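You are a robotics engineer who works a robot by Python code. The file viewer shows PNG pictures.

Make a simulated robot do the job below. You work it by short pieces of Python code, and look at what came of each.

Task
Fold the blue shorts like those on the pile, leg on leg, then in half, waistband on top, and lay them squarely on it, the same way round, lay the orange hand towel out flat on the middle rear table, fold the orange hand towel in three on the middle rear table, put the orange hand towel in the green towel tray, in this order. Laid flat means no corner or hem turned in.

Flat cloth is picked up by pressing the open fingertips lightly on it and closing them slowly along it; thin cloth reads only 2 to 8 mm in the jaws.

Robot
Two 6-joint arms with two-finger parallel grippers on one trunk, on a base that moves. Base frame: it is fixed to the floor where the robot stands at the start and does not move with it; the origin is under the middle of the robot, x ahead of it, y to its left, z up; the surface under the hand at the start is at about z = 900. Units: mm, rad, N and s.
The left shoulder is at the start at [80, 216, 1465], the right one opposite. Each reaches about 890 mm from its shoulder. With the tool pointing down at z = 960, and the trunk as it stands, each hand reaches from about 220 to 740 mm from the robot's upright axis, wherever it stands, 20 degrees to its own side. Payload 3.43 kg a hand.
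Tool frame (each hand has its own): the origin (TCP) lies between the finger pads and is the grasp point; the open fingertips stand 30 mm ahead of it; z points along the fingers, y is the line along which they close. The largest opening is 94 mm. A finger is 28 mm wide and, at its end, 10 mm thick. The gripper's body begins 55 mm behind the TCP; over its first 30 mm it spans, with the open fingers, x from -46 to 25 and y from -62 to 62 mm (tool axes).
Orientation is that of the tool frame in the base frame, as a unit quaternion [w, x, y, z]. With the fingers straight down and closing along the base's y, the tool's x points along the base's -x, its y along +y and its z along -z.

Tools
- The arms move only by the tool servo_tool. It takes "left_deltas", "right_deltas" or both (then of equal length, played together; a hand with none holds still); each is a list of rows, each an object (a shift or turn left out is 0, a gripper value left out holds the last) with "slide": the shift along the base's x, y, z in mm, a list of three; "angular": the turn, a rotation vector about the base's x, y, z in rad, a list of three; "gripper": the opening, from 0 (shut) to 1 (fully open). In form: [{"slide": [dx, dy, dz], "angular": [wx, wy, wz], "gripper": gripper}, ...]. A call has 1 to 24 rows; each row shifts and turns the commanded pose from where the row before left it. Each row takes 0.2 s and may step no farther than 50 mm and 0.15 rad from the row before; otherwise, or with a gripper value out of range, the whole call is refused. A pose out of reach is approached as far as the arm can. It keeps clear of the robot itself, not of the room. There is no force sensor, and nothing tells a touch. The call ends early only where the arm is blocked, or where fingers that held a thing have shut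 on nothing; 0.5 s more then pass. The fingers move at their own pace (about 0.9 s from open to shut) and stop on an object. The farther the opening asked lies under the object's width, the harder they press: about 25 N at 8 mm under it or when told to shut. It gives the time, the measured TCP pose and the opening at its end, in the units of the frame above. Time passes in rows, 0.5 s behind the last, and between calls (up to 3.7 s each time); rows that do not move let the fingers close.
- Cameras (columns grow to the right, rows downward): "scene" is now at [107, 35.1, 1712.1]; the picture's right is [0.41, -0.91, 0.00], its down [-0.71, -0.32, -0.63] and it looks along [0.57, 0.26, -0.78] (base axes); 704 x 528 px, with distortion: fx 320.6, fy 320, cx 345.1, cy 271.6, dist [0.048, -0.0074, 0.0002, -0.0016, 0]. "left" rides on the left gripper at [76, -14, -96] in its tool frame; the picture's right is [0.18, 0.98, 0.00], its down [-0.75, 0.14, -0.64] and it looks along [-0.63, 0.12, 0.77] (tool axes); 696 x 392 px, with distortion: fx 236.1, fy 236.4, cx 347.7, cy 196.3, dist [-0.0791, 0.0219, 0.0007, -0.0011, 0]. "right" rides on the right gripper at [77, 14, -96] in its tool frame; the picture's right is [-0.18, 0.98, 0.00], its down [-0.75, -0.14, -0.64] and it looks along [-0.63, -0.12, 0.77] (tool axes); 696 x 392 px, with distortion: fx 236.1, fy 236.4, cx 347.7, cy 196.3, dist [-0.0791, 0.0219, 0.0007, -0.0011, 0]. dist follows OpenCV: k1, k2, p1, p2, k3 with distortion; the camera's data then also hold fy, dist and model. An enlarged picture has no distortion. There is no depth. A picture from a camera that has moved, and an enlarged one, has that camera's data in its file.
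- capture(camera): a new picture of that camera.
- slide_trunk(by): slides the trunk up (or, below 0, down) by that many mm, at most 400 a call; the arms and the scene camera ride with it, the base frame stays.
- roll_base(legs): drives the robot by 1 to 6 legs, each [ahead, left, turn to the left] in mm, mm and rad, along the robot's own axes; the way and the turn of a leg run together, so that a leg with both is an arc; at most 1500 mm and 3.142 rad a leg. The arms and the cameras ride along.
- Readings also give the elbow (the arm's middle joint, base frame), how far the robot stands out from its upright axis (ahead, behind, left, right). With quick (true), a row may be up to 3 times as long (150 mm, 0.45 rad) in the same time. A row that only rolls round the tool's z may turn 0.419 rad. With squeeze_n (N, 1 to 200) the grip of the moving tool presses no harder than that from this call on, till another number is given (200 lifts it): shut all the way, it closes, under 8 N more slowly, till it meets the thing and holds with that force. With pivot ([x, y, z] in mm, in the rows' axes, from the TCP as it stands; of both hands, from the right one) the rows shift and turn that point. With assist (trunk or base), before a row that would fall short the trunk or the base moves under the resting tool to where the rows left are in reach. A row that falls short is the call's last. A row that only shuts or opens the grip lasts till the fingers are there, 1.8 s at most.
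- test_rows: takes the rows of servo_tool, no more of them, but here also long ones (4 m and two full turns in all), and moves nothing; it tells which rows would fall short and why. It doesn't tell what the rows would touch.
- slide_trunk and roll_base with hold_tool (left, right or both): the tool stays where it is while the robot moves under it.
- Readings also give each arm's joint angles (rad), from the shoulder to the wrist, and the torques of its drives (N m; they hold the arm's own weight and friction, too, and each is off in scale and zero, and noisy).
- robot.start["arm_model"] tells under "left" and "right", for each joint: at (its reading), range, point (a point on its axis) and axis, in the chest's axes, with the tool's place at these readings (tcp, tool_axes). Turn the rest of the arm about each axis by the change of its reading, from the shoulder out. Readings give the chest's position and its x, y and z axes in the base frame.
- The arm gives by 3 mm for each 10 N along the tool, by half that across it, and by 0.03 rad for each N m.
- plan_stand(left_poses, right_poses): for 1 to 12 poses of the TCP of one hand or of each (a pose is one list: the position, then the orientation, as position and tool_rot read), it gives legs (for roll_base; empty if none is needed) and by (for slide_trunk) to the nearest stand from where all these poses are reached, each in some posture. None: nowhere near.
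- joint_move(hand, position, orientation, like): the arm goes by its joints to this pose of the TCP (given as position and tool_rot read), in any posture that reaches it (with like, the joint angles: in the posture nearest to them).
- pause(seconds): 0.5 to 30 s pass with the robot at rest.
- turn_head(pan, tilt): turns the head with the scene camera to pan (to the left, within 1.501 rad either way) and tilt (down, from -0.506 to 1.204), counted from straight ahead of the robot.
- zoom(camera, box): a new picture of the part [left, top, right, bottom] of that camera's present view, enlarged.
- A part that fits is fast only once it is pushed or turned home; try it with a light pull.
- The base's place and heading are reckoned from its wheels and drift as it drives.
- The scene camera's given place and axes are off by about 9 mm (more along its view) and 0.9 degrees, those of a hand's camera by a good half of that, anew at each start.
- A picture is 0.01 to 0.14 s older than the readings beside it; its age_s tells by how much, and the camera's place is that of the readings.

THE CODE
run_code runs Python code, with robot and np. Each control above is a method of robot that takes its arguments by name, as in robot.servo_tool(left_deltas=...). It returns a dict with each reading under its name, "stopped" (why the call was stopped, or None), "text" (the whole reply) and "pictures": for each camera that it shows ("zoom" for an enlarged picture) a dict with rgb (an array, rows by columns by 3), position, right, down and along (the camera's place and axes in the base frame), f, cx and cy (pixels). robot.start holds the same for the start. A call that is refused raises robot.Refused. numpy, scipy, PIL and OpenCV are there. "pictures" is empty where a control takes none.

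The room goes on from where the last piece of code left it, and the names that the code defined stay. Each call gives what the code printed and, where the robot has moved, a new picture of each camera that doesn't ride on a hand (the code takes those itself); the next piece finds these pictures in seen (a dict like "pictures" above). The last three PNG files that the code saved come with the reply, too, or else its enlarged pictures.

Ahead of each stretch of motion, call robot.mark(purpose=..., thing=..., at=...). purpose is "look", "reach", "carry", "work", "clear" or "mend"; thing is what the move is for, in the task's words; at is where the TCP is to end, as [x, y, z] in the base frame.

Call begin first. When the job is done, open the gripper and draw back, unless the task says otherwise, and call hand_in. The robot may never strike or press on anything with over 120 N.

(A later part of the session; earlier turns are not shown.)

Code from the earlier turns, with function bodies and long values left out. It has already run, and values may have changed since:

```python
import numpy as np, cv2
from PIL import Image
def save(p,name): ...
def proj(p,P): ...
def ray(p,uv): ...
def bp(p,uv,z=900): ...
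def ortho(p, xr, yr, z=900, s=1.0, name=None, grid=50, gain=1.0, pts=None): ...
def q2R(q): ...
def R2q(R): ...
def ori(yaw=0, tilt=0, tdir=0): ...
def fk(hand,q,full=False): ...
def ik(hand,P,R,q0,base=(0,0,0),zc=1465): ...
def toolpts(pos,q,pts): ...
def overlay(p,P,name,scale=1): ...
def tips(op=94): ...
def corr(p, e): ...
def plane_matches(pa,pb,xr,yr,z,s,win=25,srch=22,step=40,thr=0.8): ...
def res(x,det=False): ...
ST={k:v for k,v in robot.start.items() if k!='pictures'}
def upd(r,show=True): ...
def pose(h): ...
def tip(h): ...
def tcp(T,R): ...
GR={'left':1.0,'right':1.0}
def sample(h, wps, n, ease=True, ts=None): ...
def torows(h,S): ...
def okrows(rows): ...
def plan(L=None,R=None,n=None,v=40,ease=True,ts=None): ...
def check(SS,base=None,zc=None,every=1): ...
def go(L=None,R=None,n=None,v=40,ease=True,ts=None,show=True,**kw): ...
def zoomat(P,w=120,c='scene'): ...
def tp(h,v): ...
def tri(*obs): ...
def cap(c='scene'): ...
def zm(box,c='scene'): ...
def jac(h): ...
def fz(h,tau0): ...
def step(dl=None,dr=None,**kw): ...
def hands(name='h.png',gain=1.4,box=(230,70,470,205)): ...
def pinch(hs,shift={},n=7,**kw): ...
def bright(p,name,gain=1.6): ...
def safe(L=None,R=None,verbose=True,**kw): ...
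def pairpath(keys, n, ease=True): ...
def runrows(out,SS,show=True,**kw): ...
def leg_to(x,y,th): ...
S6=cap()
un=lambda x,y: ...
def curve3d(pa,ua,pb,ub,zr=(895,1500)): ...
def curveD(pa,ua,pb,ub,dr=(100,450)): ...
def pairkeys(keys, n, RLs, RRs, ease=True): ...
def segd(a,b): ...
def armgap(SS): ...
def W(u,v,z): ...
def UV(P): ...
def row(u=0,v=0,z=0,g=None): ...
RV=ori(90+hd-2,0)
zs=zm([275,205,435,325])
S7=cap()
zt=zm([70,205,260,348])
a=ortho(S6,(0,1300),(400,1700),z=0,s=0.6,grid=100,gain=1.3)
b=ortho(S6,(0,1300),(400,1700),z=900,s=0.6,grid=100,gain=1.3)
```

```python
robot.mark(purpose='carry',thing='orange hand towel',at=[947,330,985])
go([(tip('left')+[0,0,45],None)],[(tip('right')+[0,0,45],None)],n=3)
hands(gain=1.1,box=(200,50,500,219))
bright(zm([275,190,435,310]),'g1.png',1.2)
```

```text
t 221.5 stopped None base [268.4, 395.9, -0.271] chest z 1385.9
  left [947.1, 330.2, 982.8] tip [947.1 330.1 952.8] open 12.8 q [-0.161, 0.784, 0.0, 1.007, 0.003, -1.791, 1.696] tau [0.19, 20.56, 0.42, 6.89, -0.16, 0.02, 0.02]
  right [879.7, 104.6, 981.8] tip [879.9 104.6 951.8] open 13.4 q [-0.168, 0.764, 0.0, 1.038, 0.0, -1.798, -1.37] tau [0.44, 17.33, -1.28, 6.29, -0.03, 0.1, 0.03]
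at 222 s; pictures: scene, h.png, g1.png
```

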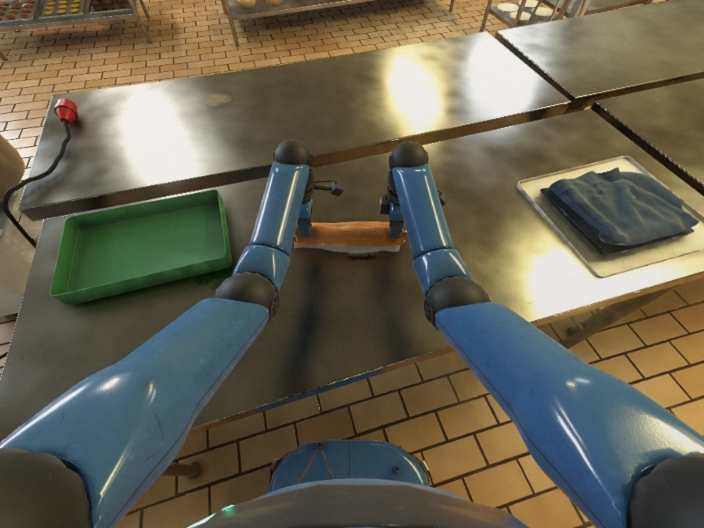

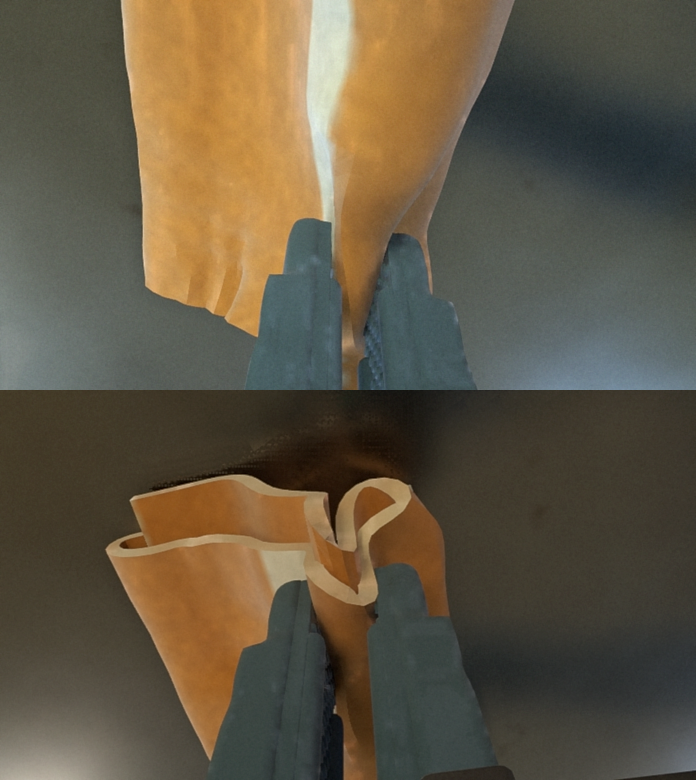

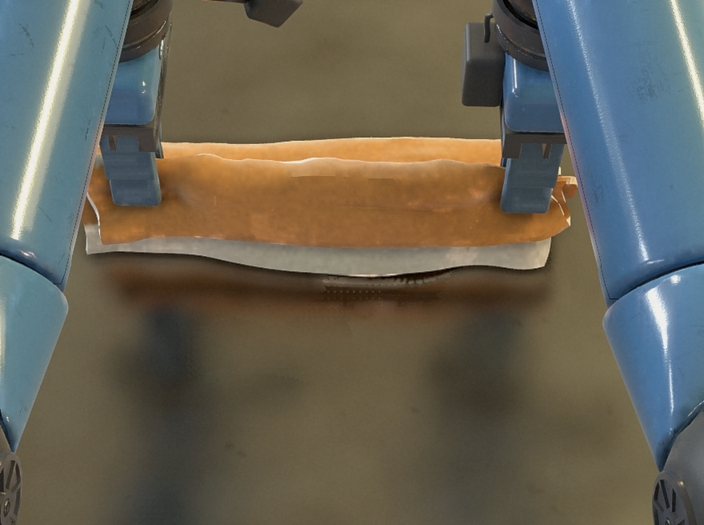

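```python
robot.mark(purpose='carry',thing='orange hand towel',at=[1040,790,1100])
C=(tip('left')+tip('right'))/2
out,SS=pairpath([(1,W(690,20,1072),0,12)],5); runrows(out,SS,show=False)
upd(robot.roll_base(legs=[leg_to(372,582,0.11)]))
zs=zm([215,130,455,310]); bright(zs,'g1.png',1.2)
S8=cap(); ortho(S8,(850,1280),(460,980),z=950,s=1.5,name='o0.png',gain=1.3)
bright(np.vstack([cap('left')['rgb'],cap('right')['rgb']]),'h.png',1.2)
```

```text
t 225.3 stopped None base [372.9, 577.6, 0.088] chest z 1385.9
  left [1045.0, 776.0, 1100.1] tip [1051.3  776.3 1070.8] open 12.5 q [-0.134, 0.791, 0.0, 1.367, -0.023, -1.944, 1.66] tau [-0.6, 19.78, 0.4, 6.91, -0.17, 0.21, 0.16]
  right [1062.1, 541.5, 1100.7] tip [1068.4  542.  1071.4] open 13.1 q [-0.209, 0.799, 0.0, 1.347, -0.049, -1.941, -1.349] tau [1.02, 17.05, -1.59, 5.89, -0.09, 0.19, -0.07]
at 226 s; pictures: scene, g1.png, o0.png, h.png
```

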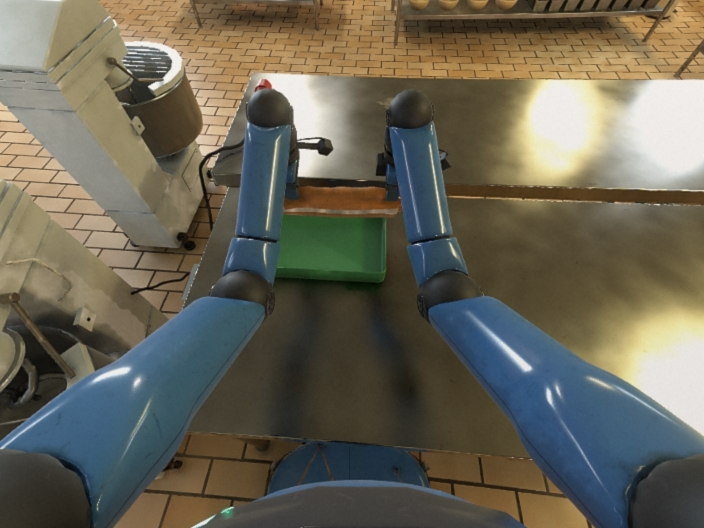

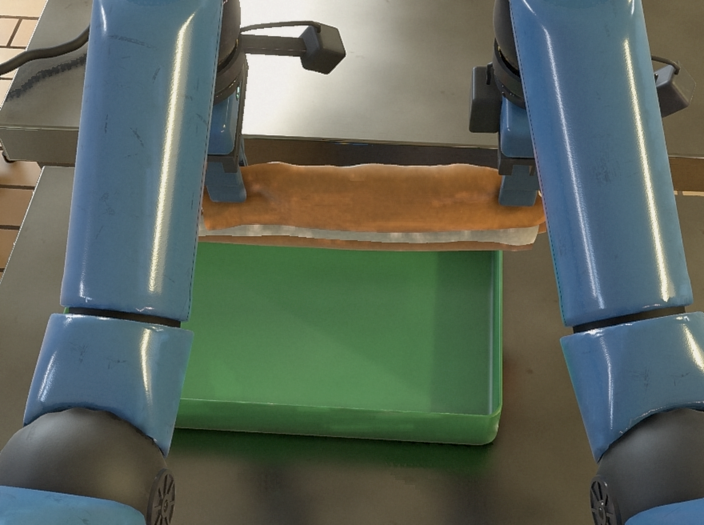

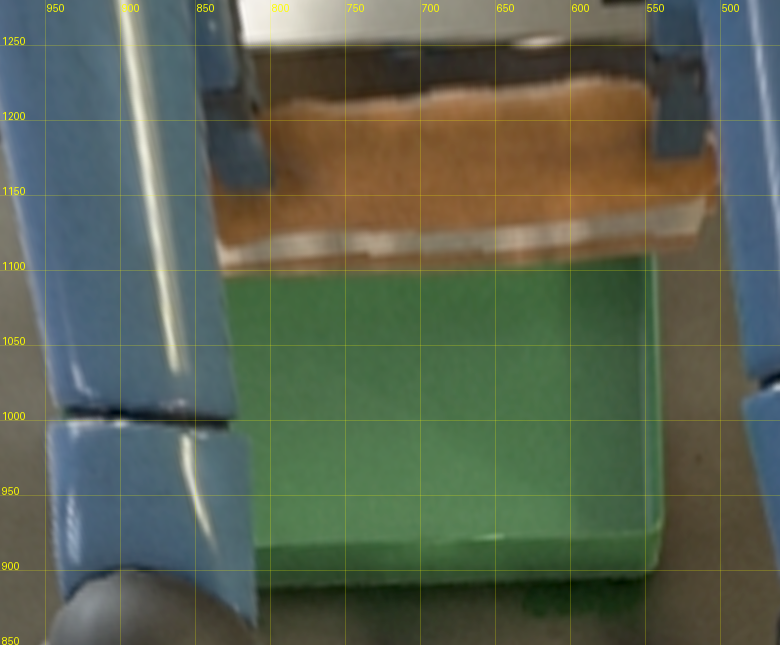

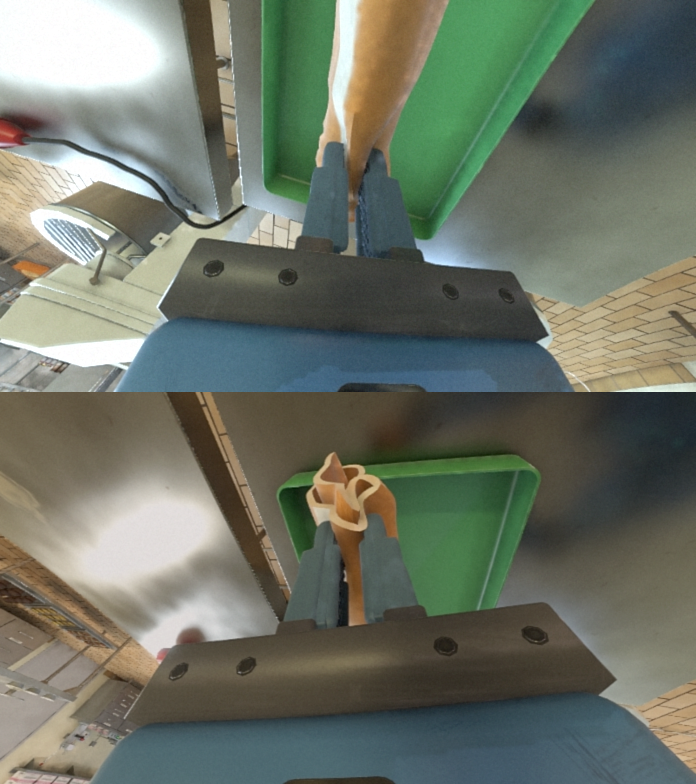

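```python
d=tip('left')-tip('right'); dy=91.5-np.degrees(np.arctan2(d[1],d[0])); print(dy)
keys=[(0.33,[1116,730,1022],dy,6),(0.48,[1110,736,986],dy,4),(0.7,[1066,736,953],dy,-4),(0.86,[1037,736,938],dy,-10),(1,[1043,736,919],dy,-12)]
out,SS=pairpath(keys,13); check(SS)
robot.mark(purpose='carry',thing='orange hand towel',at=[1040,853,947])
runrows(out,SS)
T0={h:np.array(ST[h+'_joint torques']) for h in('left','right')}
zs=zm([205,170,405,320]); bright(zs,'g1.png',1.2)
hands(gain=1.1,box=(200,50,500,219))
```

```text
-2.6725465070460643
left 13 rows; worst 0.0 qmin [-0.1   0.75  0.    0.84 -0.01 -1.87  1.49] qmax [ 0.    0.85  0.    1.31  0.02 -1.54  1.63] elbow low [ 707.  825. 1147.]
right 13 rows; worst 0.0 qmin [-0.33  0.82  0.    0.66 -0.11 -1.86 -1.32] qmax [-0.23  0.91  0.    1.28 -0.   -1.5  -1.16] elbow low [ 747.  462. 1167.]
t 229.9 stopped None base [372.7, 577.1, 0.088] chest z 1386.0
  left [1038.6, 851.1, 951.8] tip [1038.7  851.1  921.8] open 12.2 q [0.002, 0.813, 0.0, 0.85, 0.002, -1.662, 1.489] tau [-0.36, 18.81, 0.4, 5.73, -0.1, -0.06, 0.03]
  right [1045.3, 616.2, 951.3] tip [1045.3  616.2  921.3] open 13.1 q [-0.321, 0.909, 0.0, 0.663, -0.002, -1.571, -1.168] tau [0.98, 16.37, -1.66, 5.74, -0.08, 0.03, 0.0]
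at 230 s; pictures: scene, g1.png, h.png
```

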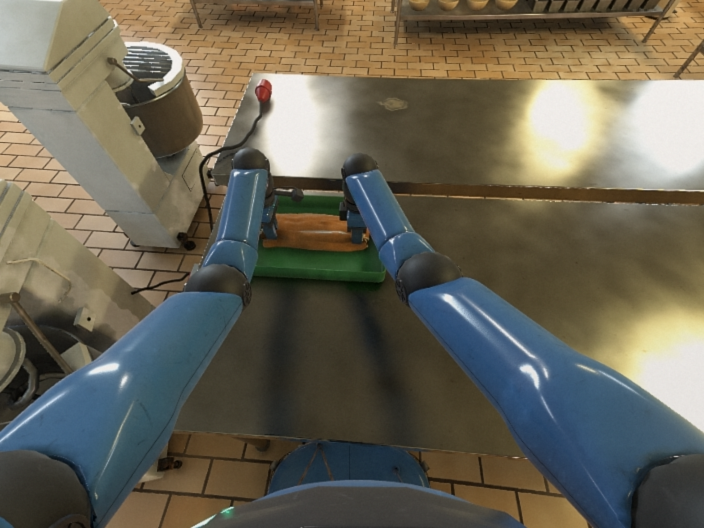

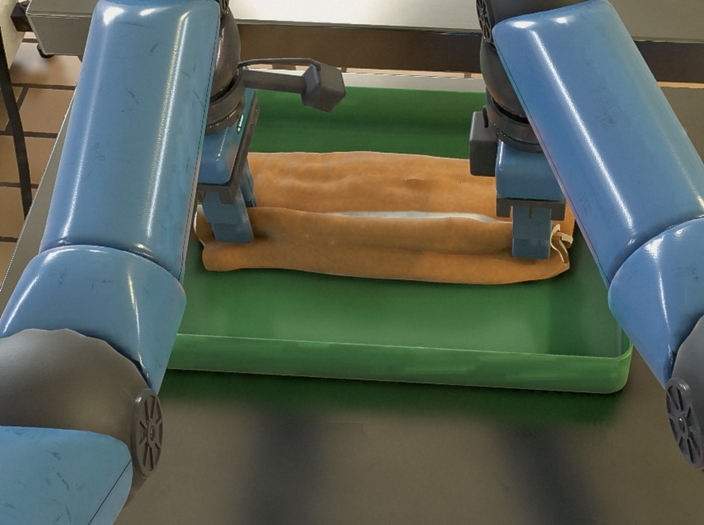

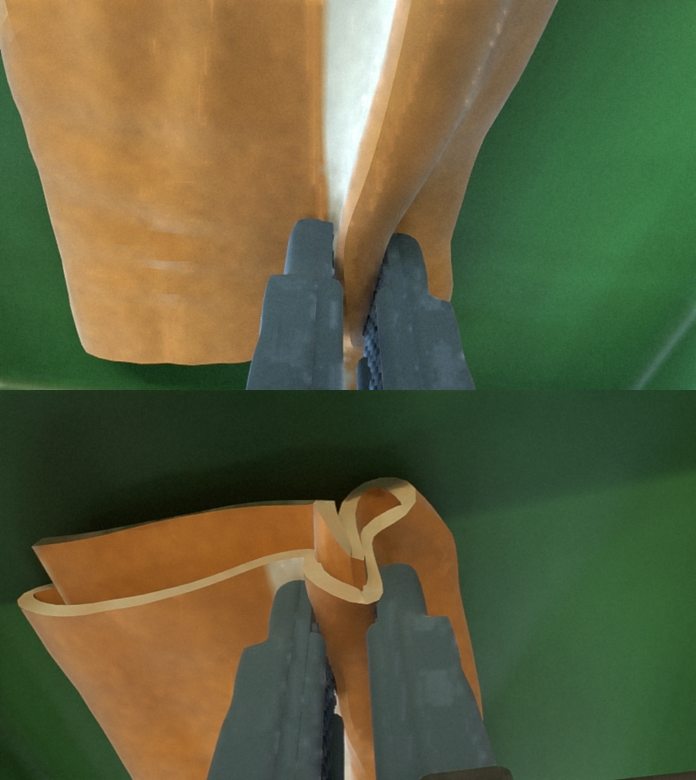

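```python
robot.mark(purpose='mend',thing='orange hand towel',at=[1046,851,947])
keys=[(0.22,[1028,734,948],0,0),(0.42,[1002,734,960],0,0),(0.58,[1012,734,946],0,0),(0.82,[1040,734,930],0,0),(1,[1050,734,918],0,0)]
out,SS=pairpath(keys,12,ease=False)
runrows(out,SS)
zs=zm([205,170,405,320]); bright(zs,'g1.png',1.2)
hands(gain=1.1,box=(200,50,500,219))
```

```text
t 232.6 stopped None base [372.6, 577.1, 0.088] chest z 1386.3
  left [1044.9, 849.9, 954.2] tip [1045.1  849.8  924.2] open 12.2 q [0.0, 0.853, 0.0, 0.773, 0.005, -1.625, 1.489] tau [0.07, 14.71, 0.37, 4.29, -0.29, 0.81, 0.03]
  right [1051.0, 616.6, 951.5] tip [1051.   616.9  921.5] open 13.1 q [-0.314, 0.963, 0.0, 0.548, 0.007, -1.51, -1.176] tau [2.3, 14.86, -1.25, 4.31, -0.47, 0.15, 0.01]
at 233 s; pictures: scene, g1.png, h.png
```

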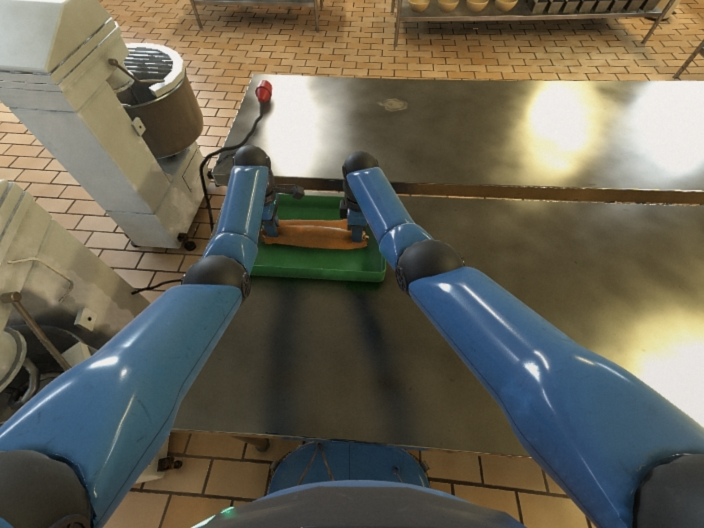

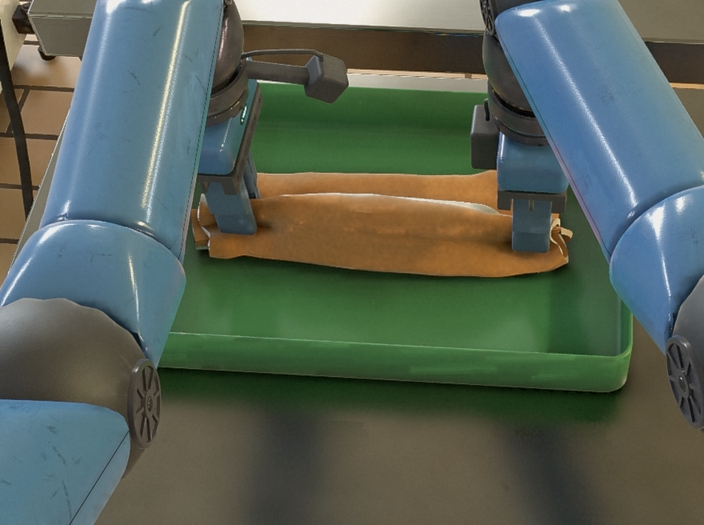

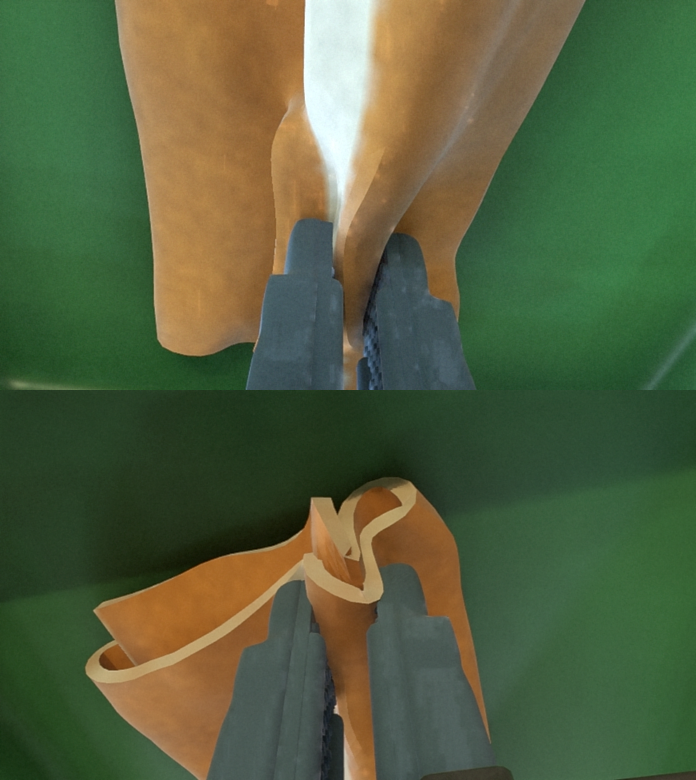

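```python
robot.mark(purpose='mend',thing='orange hand towel',at=[1037,851,1012])
keys=[(0.5,[1040,734,955],0,0),(1,[1040,734,982],0,0)]
out,SS=pairpath(keys,5)
runrows(out,SS)
zs=zm([225,180,395,308]); bright(zs,'g1.png',1.2)
hands(gain=1.1,box=(200,0,540,192))
```

```text
t 234.8 stopped None base [372.8, 577.1, 0.088] chest z 1385.9
  left [1039.2, 852.9, 1004.8] tip [1039.3  852.9  974.8] open 12.2 q [0.005, 0.822, 0.0, 1.002, 0.003, -1.819, 1.487] tau [-0.25, 20.67, 0.45, 7.14, -0.17, -0.03, -0.02]
  right [1044.9, 618.1, 1004.9] tip [1044.9  618.2  974.9] open 13.1 q [-0.323, 0.899, 0.0, 0.855, 0.002, -1.751, -1.164] tau [-0.1, 17.58, -1.56, 6.37, -0.05, -0.03, 0.03]
at 235 s; pictures: scene, g1.png, h.png
```

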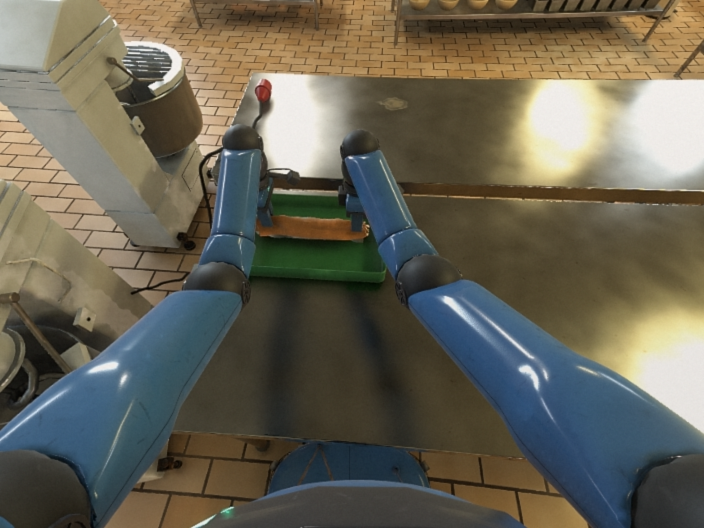

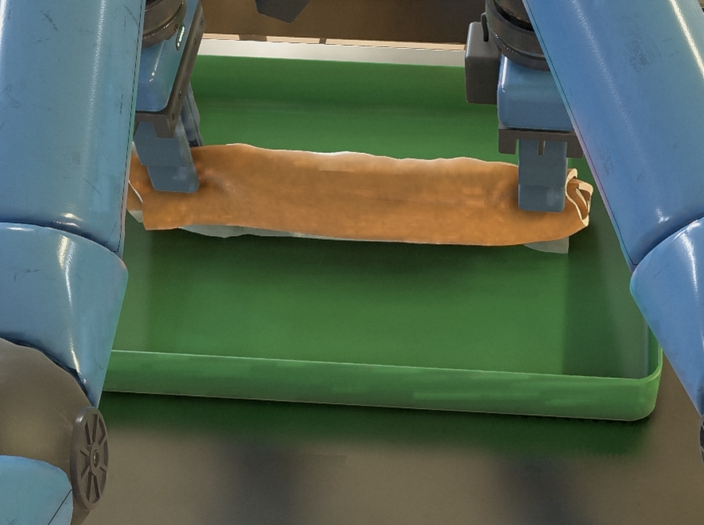

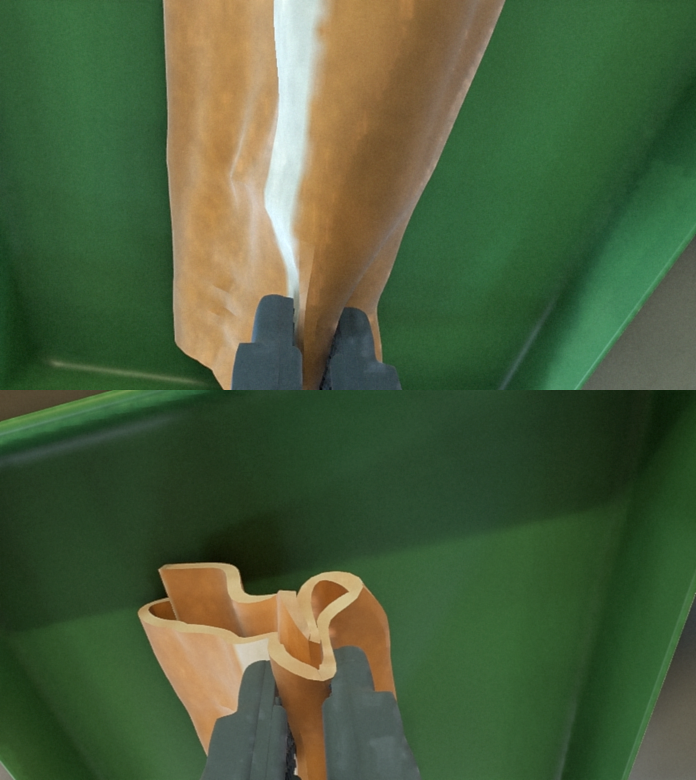

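```python
robot.mark(purpose='mend',thing='orange hand towel',at=[892,849,1000])
keys=[(0.45,[960,732,990],0,4),(0.78,[897,731,992],0,8),(1,[892,731,972],0,8)]
out,SS=pairpath(keys,8); check(SS,every=2)
runrows(out,SS)
zs=zm([215,215,405,358]); bright(zs,'g1.png',1.2)
hands(gain=1.1,box=(200,0,540,192))
```

```text
left 8 rows; worst 14.6 qmin [ 0.    0.29  0.    1.13  0.   -2.01  1.47] qmax [ 0.03  0.76  0.    1.91  0.02 -1.88  1.49] elbow low [ 572.  815. 1049.]
right 8 rows; worst 8.5 qmin [-0.47  0.39  0.    1.   -0.08 -2.01 -1.16] qmax [-0.33  0.83  0.    1.77 -0.   -1.82 -1.06] elbow low [ 617.  460. 1065.]
Traceback (most recent call last):
  File "code106", line 5, in <module>
    runrows(out,SS)
    ~~~~~~~^^^^^^^^
  File "code45", line 17, in runrows
    if 'would fall short' in t: raise RuntimeError(t)
                                ^^^^^^^^^^^^^^^^^^^^^
RuntimeError: left hand would fall short: row 4, 5, 6 (row 4: joint 5 at its end (1 is at the shoulder); short by 22.0 mm and 0.017 rad; the last pose is in reach with the trunk moved by 50.0 mm; with assist the robot looks for a place from which the rows are in reach)
right hand would fall short: row 5, 6 (row 5: joint 5 at its end (1 is at the shoulder); short by 26.0 mm and 0.017 rad; another posture of the arm reaches the last pose; with assist the robot looks for a place from which the rows are in reach)
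at 235 s; pictures: scene
```

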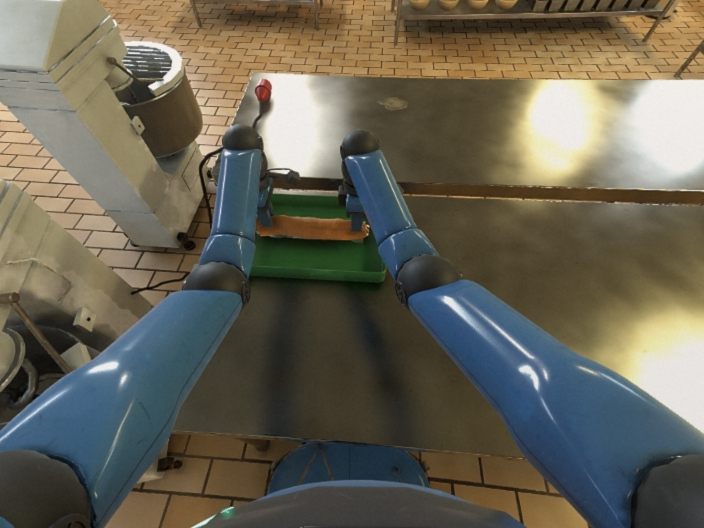

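```python
keys=[(0.45,[960,732,990],0,10),(0.78,[897,731,994],0,15),(1,[890,731,973],0,12)]
out,SS=pairpath(keys,8); check(SS,every=2)
runrows(out,SS)
zs=zm([215,215,405,358]); bright(zs,'g1.png',1.2)
hands(gain=1.1,box=(200,0,540,192))
```

```text
left 8 rows; worst 0.0 qmin [ 0.    0.26  0.    1.17  0.   -1.99  1.47] qmax [ 0.03  0.74  0.    1.98  0.03 -1.87  1.49] elbow low [ 561.  814. 1045.]
right 8 rows; worst 0.0 qmin [-0.5   0.35  0.    1.04 -0.14 -1.98 -1.16] qmax [-0.33  0.81  0.    1.84 -0.01 -1.81 -1.06] elbow low [ 605.  456. 1059.]
t 237.4 stopped None base [372.8, 577.1, 0.088] chest z 1385.9
  left [879.9, 848.6, 1002.2] tip [886.4 848.6 972.9] open 12.2 q [0.04, 0.258, 0.0, 1.944, 0.031, -1.988, 1.464] tau [-0.25, 11.89, 0.43, 6.69, -0.12, 0.24, 0.0]
  right [886.3, 613.7, 1002.2] tip [892.7 613.9 972.9] open 13.1 q [-0.496, 0.353, 0.0, 1.799, -0.122, -1.969, -1.047] tau [0.01, 11.22, -1.59, 5.98, -0.17, 0.13, 0.02]
at 238 s; pictures: scene, g1.png, h.png
```

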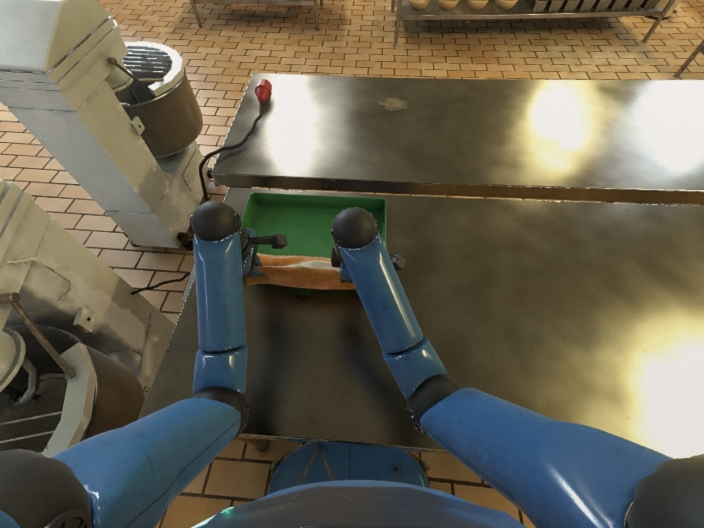

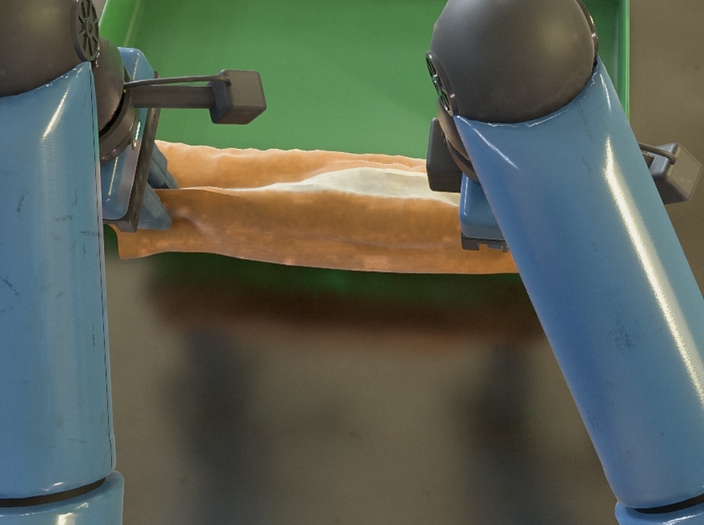

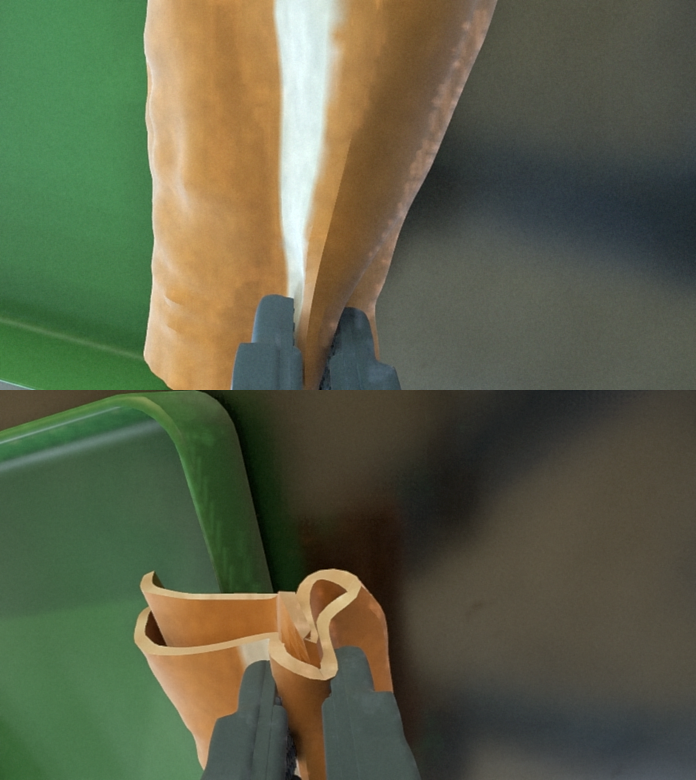

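```python
robot.mark(purpose='mend',thing='orange hand towel',at=[1040,851,1040])
keys=[(0.12,[893,731,966],0,0),(0.35,[922,732,970],0,-2),(0.52,[950,733,968],0,-3),(0.75,[990,734,1000],0,-4),(1,[1045,735,1012],0,-6)]
out,SS=pairpath(keys,12,ease=False); check(SS,every=2)
runrows(out,SS)
zs=zm([215,170,405,313]); bright(zs,'g1.png',1.2)
hands(gain=1.1,box=(200,0,540,192))
```

```text
left 12 rows; worst 0.0 qmin [ 0.01  0.25  0.    1.21  0.01 -1.97  1.47] qmax [ 0.03  0.77  0.    1.93  0.03 -1.87  1.49] elbow low [ 559.  814. 1044.]
right 12 rows; worst 0.0 qmin [-0.49  0.35  0.    1.09 -0.12 -1.95 -1.16] qmax [-0.33  0.83  0.    1.79 -0.04 -1.82 -1.05] elbow low [ 603.  455. 1058.]
t 240.5 stopped None base [372.8, 577.1, 0.088] chest z 1385.9
  left [1038.5, 852.7, 1041.9] tip [1041.9  852.7 1012.1] open 12.2 q [0.009, 0.773, 0.0, 1.211, 0.014, -1.871, 1.485] tau [-0.29, 19.32, 0.44, 7.07, -0.11, -0.04, 0.0]
  right [1044.7, 617.6, 1042.3] tip [1048.1  617.7 1012.5] open 13.1 q [-0.337, 0.836, 0.0, 1.089, -0.045, -1.82, -1.161] tau [0.18, 17.41, -1.31, 6.38, -0.05, 0.08, 0.02]
at 241 s; pictures: scene, g1.png, h.png
```

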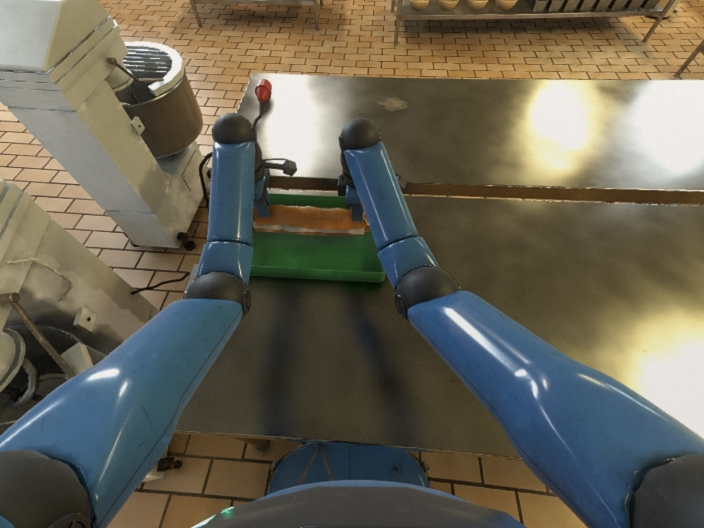

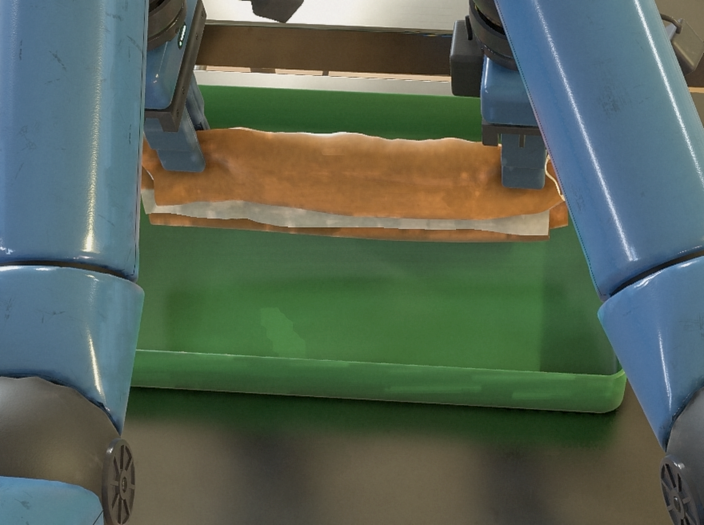

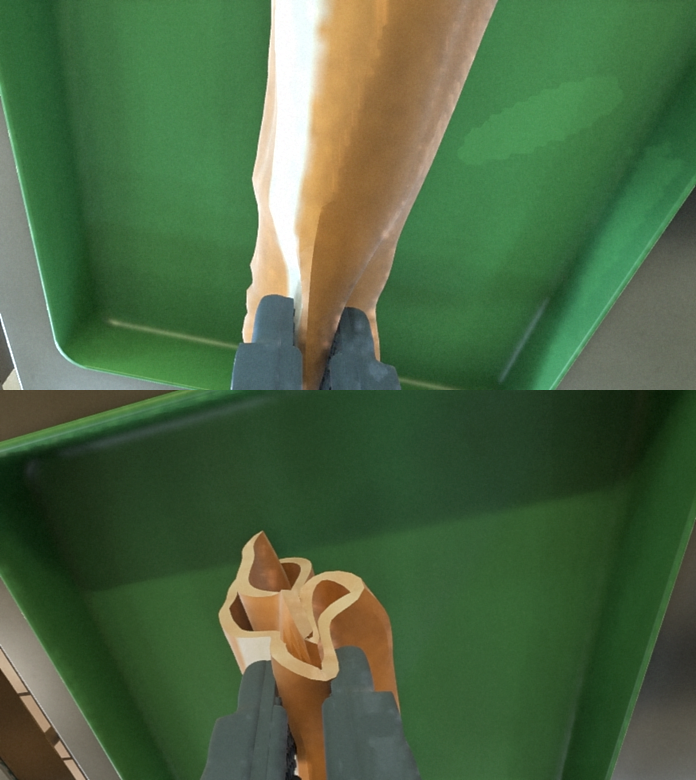

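```python
robot.mark(purpose='carry',thing='orange hand towel',at=[1066,853,957])
keys=[(0.27,[1124,736,1008],0,9),(0.38,[1120,736,986],0,8),(0.56,[1082,736,964],0,3),(0.7,[1053,736,957],0,0),(0.86,[1063,736,941],0,-1),(1,[1072,736,928],0,-1)]
out,SS=pairpath(keys,14,ease=False); check(SS)
runrows(out,SS)
zs=zm([215,170,405,313]); bright(zs,'g1.png',1.2)
hands(gain=1.1,box=(200,0,540,192))
```

```text
left 14 rows; worst 0.0 qmin [-0.    0.76  0.    0.8   0.01 -1.74  1.49] qmax [ 0.    0.91  0.    1.1   0.02 -1.51  1.49] elbow low [ 708.  824. 1148.]
right 14 rows; worst 0.0 qmin [-0.33  0.83  0.    0.61 -0.1  -1.69 -1.18] qmax [-0.31  0.99  0.    0.97 -0.04 -1.45 -1.16] elbow low [ 739.  488. 1169.]
t 245.0 stopped None base [367.8, 573.1, 0.088] chest z 1385.9
  left [1066.7, 852.4, 958.7] tip [1069.5  852.4  928.8] open 12.2 q [0.003, 0.855, 0.0, 0.791, 0.01, -1.553, 1.485] tau [0.6, 18.99, 0.36, 5.74, -0.3, -0.12, -0.01]
  right [1072.8, 617.8, 957.6] tip [1075.6  617.9  927.7] open 12.8 q [-0.318, 0.955, 0.0, 0.592, -0.035, -1.457, -1.171] tau [0.06, 17.64, -1.42, 6.37, -0.19, -0.02, 0.09]
at 245 s; pictures: scene, g1.png, h.png
```

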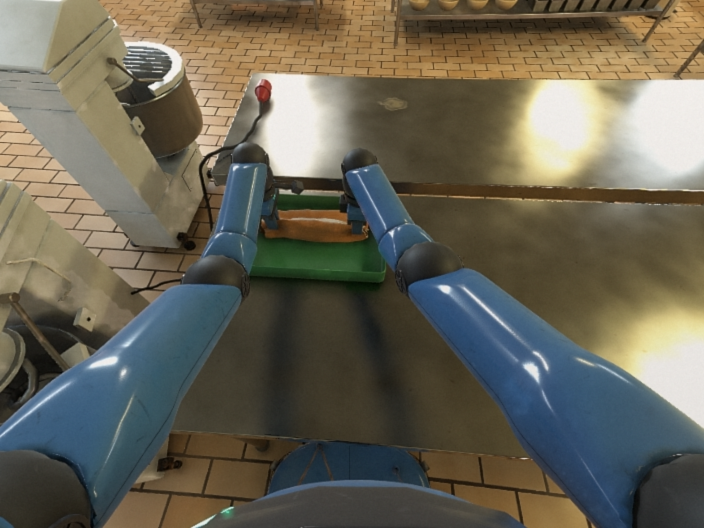

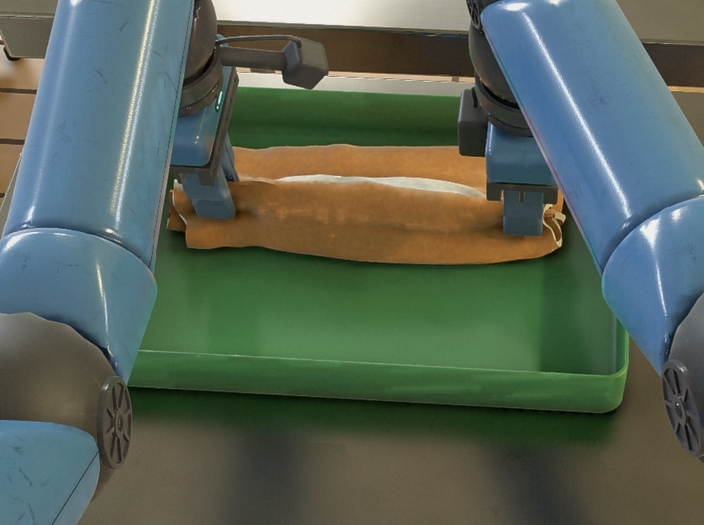

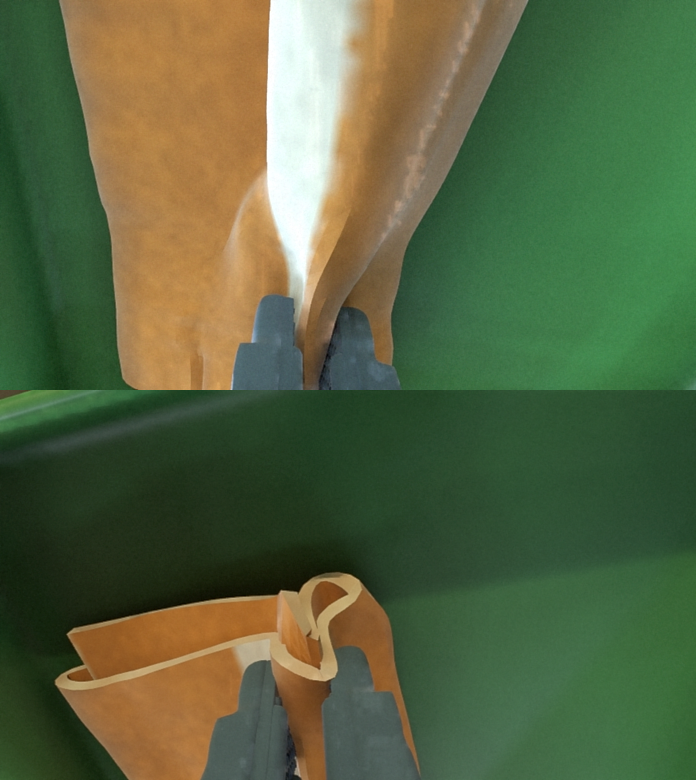

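```python
robot.mark(purpose='mend',thing='orange hand towel',at=[752,850,945])
upd(robot.slide_trunk(by=95),False)
keys=[(0.36,[890,733,1020],0,6),(0.56,[790,731,990],0,6),(0.72,[725,730,962],0,2),(0.82,[728,730,945],0,-1),(0.93,[750,730,934],0,-3),(1,[758,730,919],0,-5)]
out,SS=pairpath(keys,18,ease=False); check(SS,every=2)
runrows(out,SS)
zs=zm([215,260,425,418]); bright(zs,'g1.png',1.2)
hands(gain=1.1,box=(200,0,540,192))
```

```text
left 18 rows; worst 0.0 qmin [ 0.01 -0.21  0.    1.02  0.   -1.87  1.39] qmax [ 0.11  0.73  0.    2.14  0.03 -1.63  1.48] elbow low [ 430.  795. 1117.]
right 18 rows; worst 0.0 qmin [-0.73 -0.02  0.    0.86 -0.13 -1.85 -1.15] qmax [-0.34  0.81  0.    1.95 -0.01 -1.57 -0.79] elbow low [ 486.  386. 1118.]
t 251.2 stopped None base [367.7, 573.2, 0.088] chest z 1481.5
  left [753.2, 847.7, 953.4] tip [753.5 847.5 923.4] open 11.8 q [0.075, -0.082, 0.0, 1.895, 0.007, -1.808, 1.415] tau [0.2, 4.44, 0.41, 4.94, -0.22, 0.28, 0.0]
  right [760.1, 613.3, 952.1] tip [760.2 613.5 922.1] open 12.8 q [-0.614, 0.068, 0.0, 1.724, 0.002, -1.787, -0.871] tau [0.14, 5.91, -1.77, 4.79, -0.3, -0.1, 0.04]
at 251 s; pictures: scene, g1.png, h.png
```

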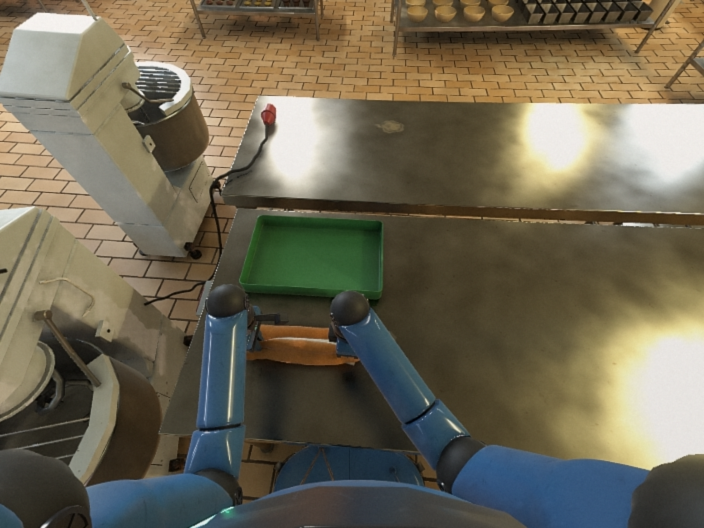

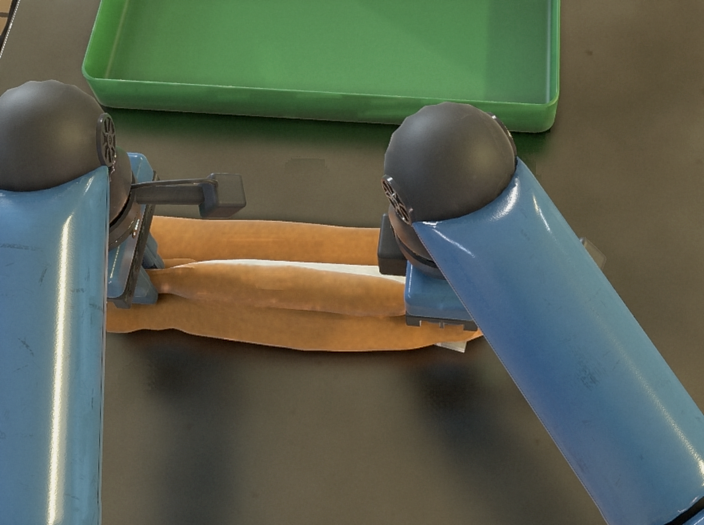

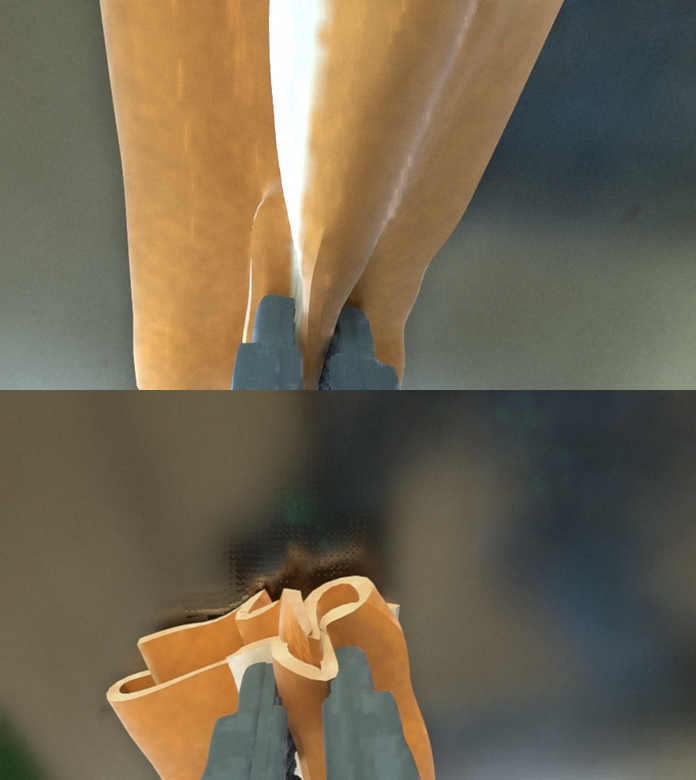

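```python
robot.mark(purpose='mend',thing='orange hand towel',at=[745,848,990])
T0={h:np.array(ST[h+'_joint torques']) for h in('left','right')}
rows=[{'slide':[-6,0,10]},{'slide':[-16,0,0]},{'slide':[-14,0,-6]},{'slide':[-3,0,-9]}]
upd(robot.servo_tool(left_deltas=rows,right_deltas=rows))
hands(gain=1.1,box=(200,0,540,192))
```

```text
t 252.4 stopped None base [367.9, 573.2, 0.088] chest z 1481.8
  left [716.6, 847.4, 950.5] tip [716.9 847.2 920.5] open 11.8 q [0.098, -0.185, 0.0, 1.986, 0.009, -1.792, 1.393] tau [0.01, -0.48, 0.36, 2.14, -0.44, -0.7, 0.0]
  right [722.3, 612.6, 948.8] tip [722.6 612.9 918.8] open 12.8 q [-0.688, -0.014, 0.0, 1.81, -0.002, -1.782, -0.799] tau [-0.34, 2.77, -1.56, 2.48, 0.28, -0.27, 0.01]
at 253 s; pictures: scene, h.png
```

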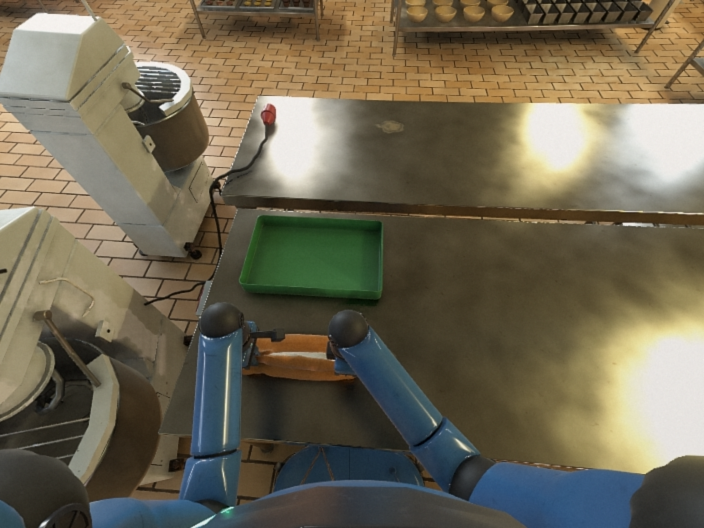

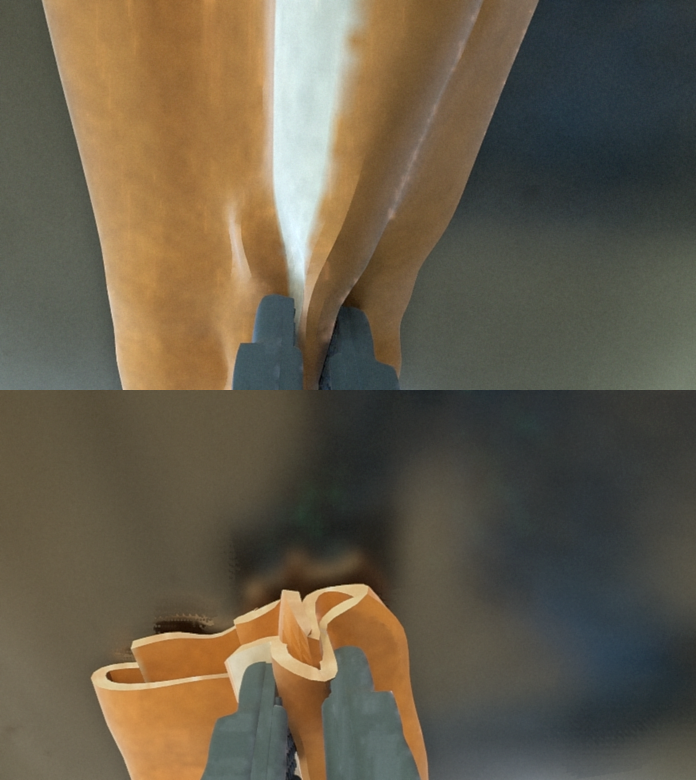

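```python
print(ST.keys())
print(GR, tip('left'), tip('right'))
```

```text
dict_keys(['stopped', 'text', 't', 'left_position', 'left_tool_rot', 'left_opening', 'left_joint angles', 'left_joint torques', 'left_elbow', 'right_position', 'right_tool_rot', 'right_opening', 'right_joint angles', 'right_joint torques', 'right_elbow', 'trunk travel left (down, up)', 'robot x, y, heading', 'stands out', 'chest position', 'chest axes', 'head pan, tilt', 'arm_model', "left joints allow a turn about the tool's z of", "right joints allow a turn about the tool's z of", 'left hand out of reach, approached as far as the arm can', 'stopped in row 7 (left hand)'])
{'left': 0.0, 'right': 0.0} [716.89755424 847.18904513 920.50221742] [722.63908477 612.85506377 918.80300075]
at 253 s; pictures: none, as the robot has not moved
```

```python
p=cap('scene'); bright(p,'s.png',1.3)
z=zoomat([760,730,910],260); bright(z,'z.png',1.3)
a=cap('left'); b=cap('right')
bright(np.vstack([a['rgb'],b['rgb']]),'h.png',1.4)
print(ST['text'][:1500])
```

```text
t: 252.4
left_position: [716.6, 847.4, 950.5]
left_tool_rot: [-0.001, 0.71, -0.705, 0.006]
left_opening: 11.8
left_joint angles: [0.098, -0.185, 0.0, 1.986, 0.009, -1.792, 1.393]
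left_joint torques: [0.01, -0.48, 0.36, 2.14, -0.44, -0.7, 0.0]
left_elbow: [403.0, 791.0, 1119.0]
right_position: [722.3, 612.6, 948.8]
right_tool_rot: [-0.007, 0.708, -0.706, 0.001]
right_opening: 12.8
right_joint angles: [-0.688, -0.014, 0.0, 1.81, -0.002, -1.782, -0.799]
right_joint torques: [-0.34, 2.77, -1.56, 2.48, 0.28, -0.27, 0.01]
right_elbow: [494.0, 389.0, 1119.0]
left joints allow a turn about the tool's z of: [4.363, -1.571]
right joints allow a turn about the tool's z of: [3.665, -2.094]
trunk travel left (down, up): [-812.0, 28.0]
robot x, y, heading: [367.9, 573.2, 0.088]
stands out: [420.0, 410.0, 370.0, 360.0]
chest position: [371.6, 573.1, 1481.8]
chest axes: [[0.9961, 0.0887, 0.0007], [-0.0887, 0.9961, 0.0009], [-0.0006, -0.001, 1.0]]
head pan, tilt: [0.002, 0.998]
at 253 s; pictures: s.png, z.png, h.png
```

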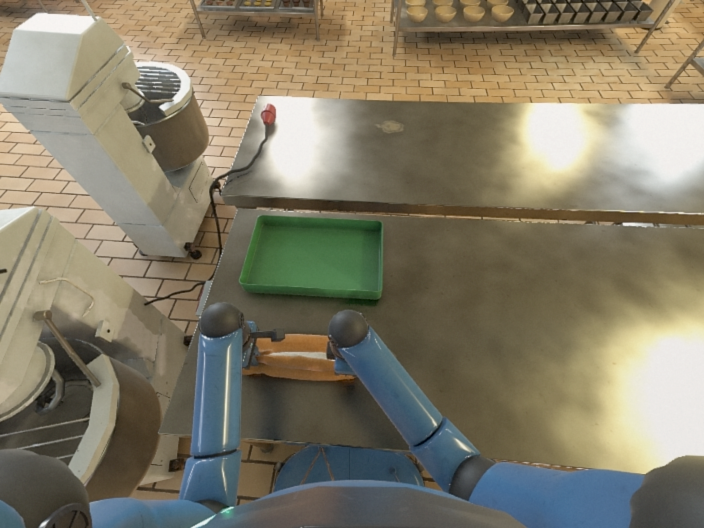

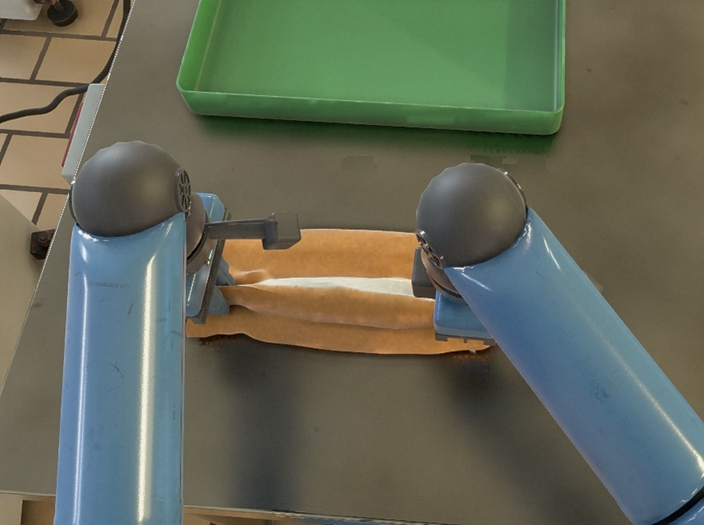

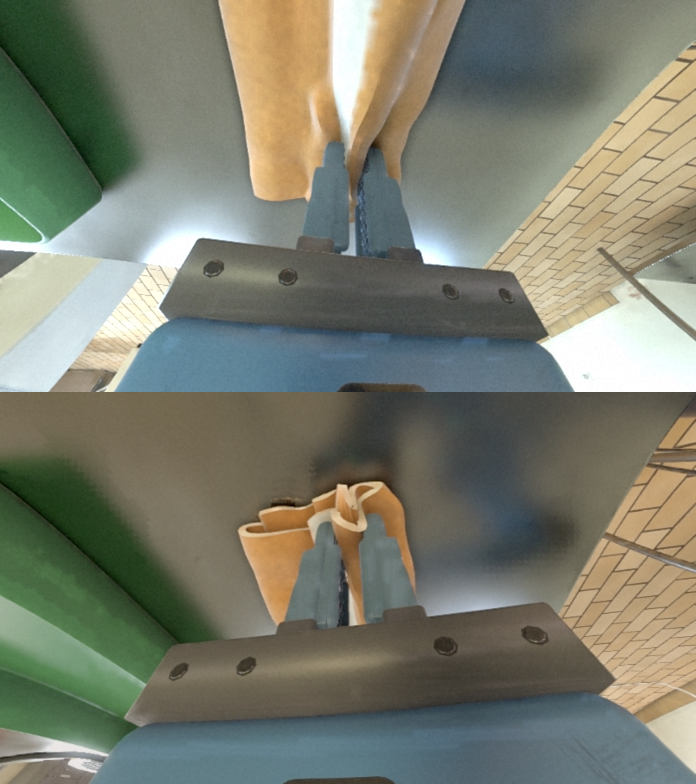

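```python
z=zm((220,70,440,194),'right'); bright(z,'zr.png',1.3)
z2=zm((200,0,480,200),'left'); bright(z2,'zl.png',1.3)
print({h:round(fz(h,T0[h]),1) for h in ('left','right')})
```

```text
{'left': 12.5, 'right': 8.1}
at 253 s; pictures: zr.png, zl.png
```

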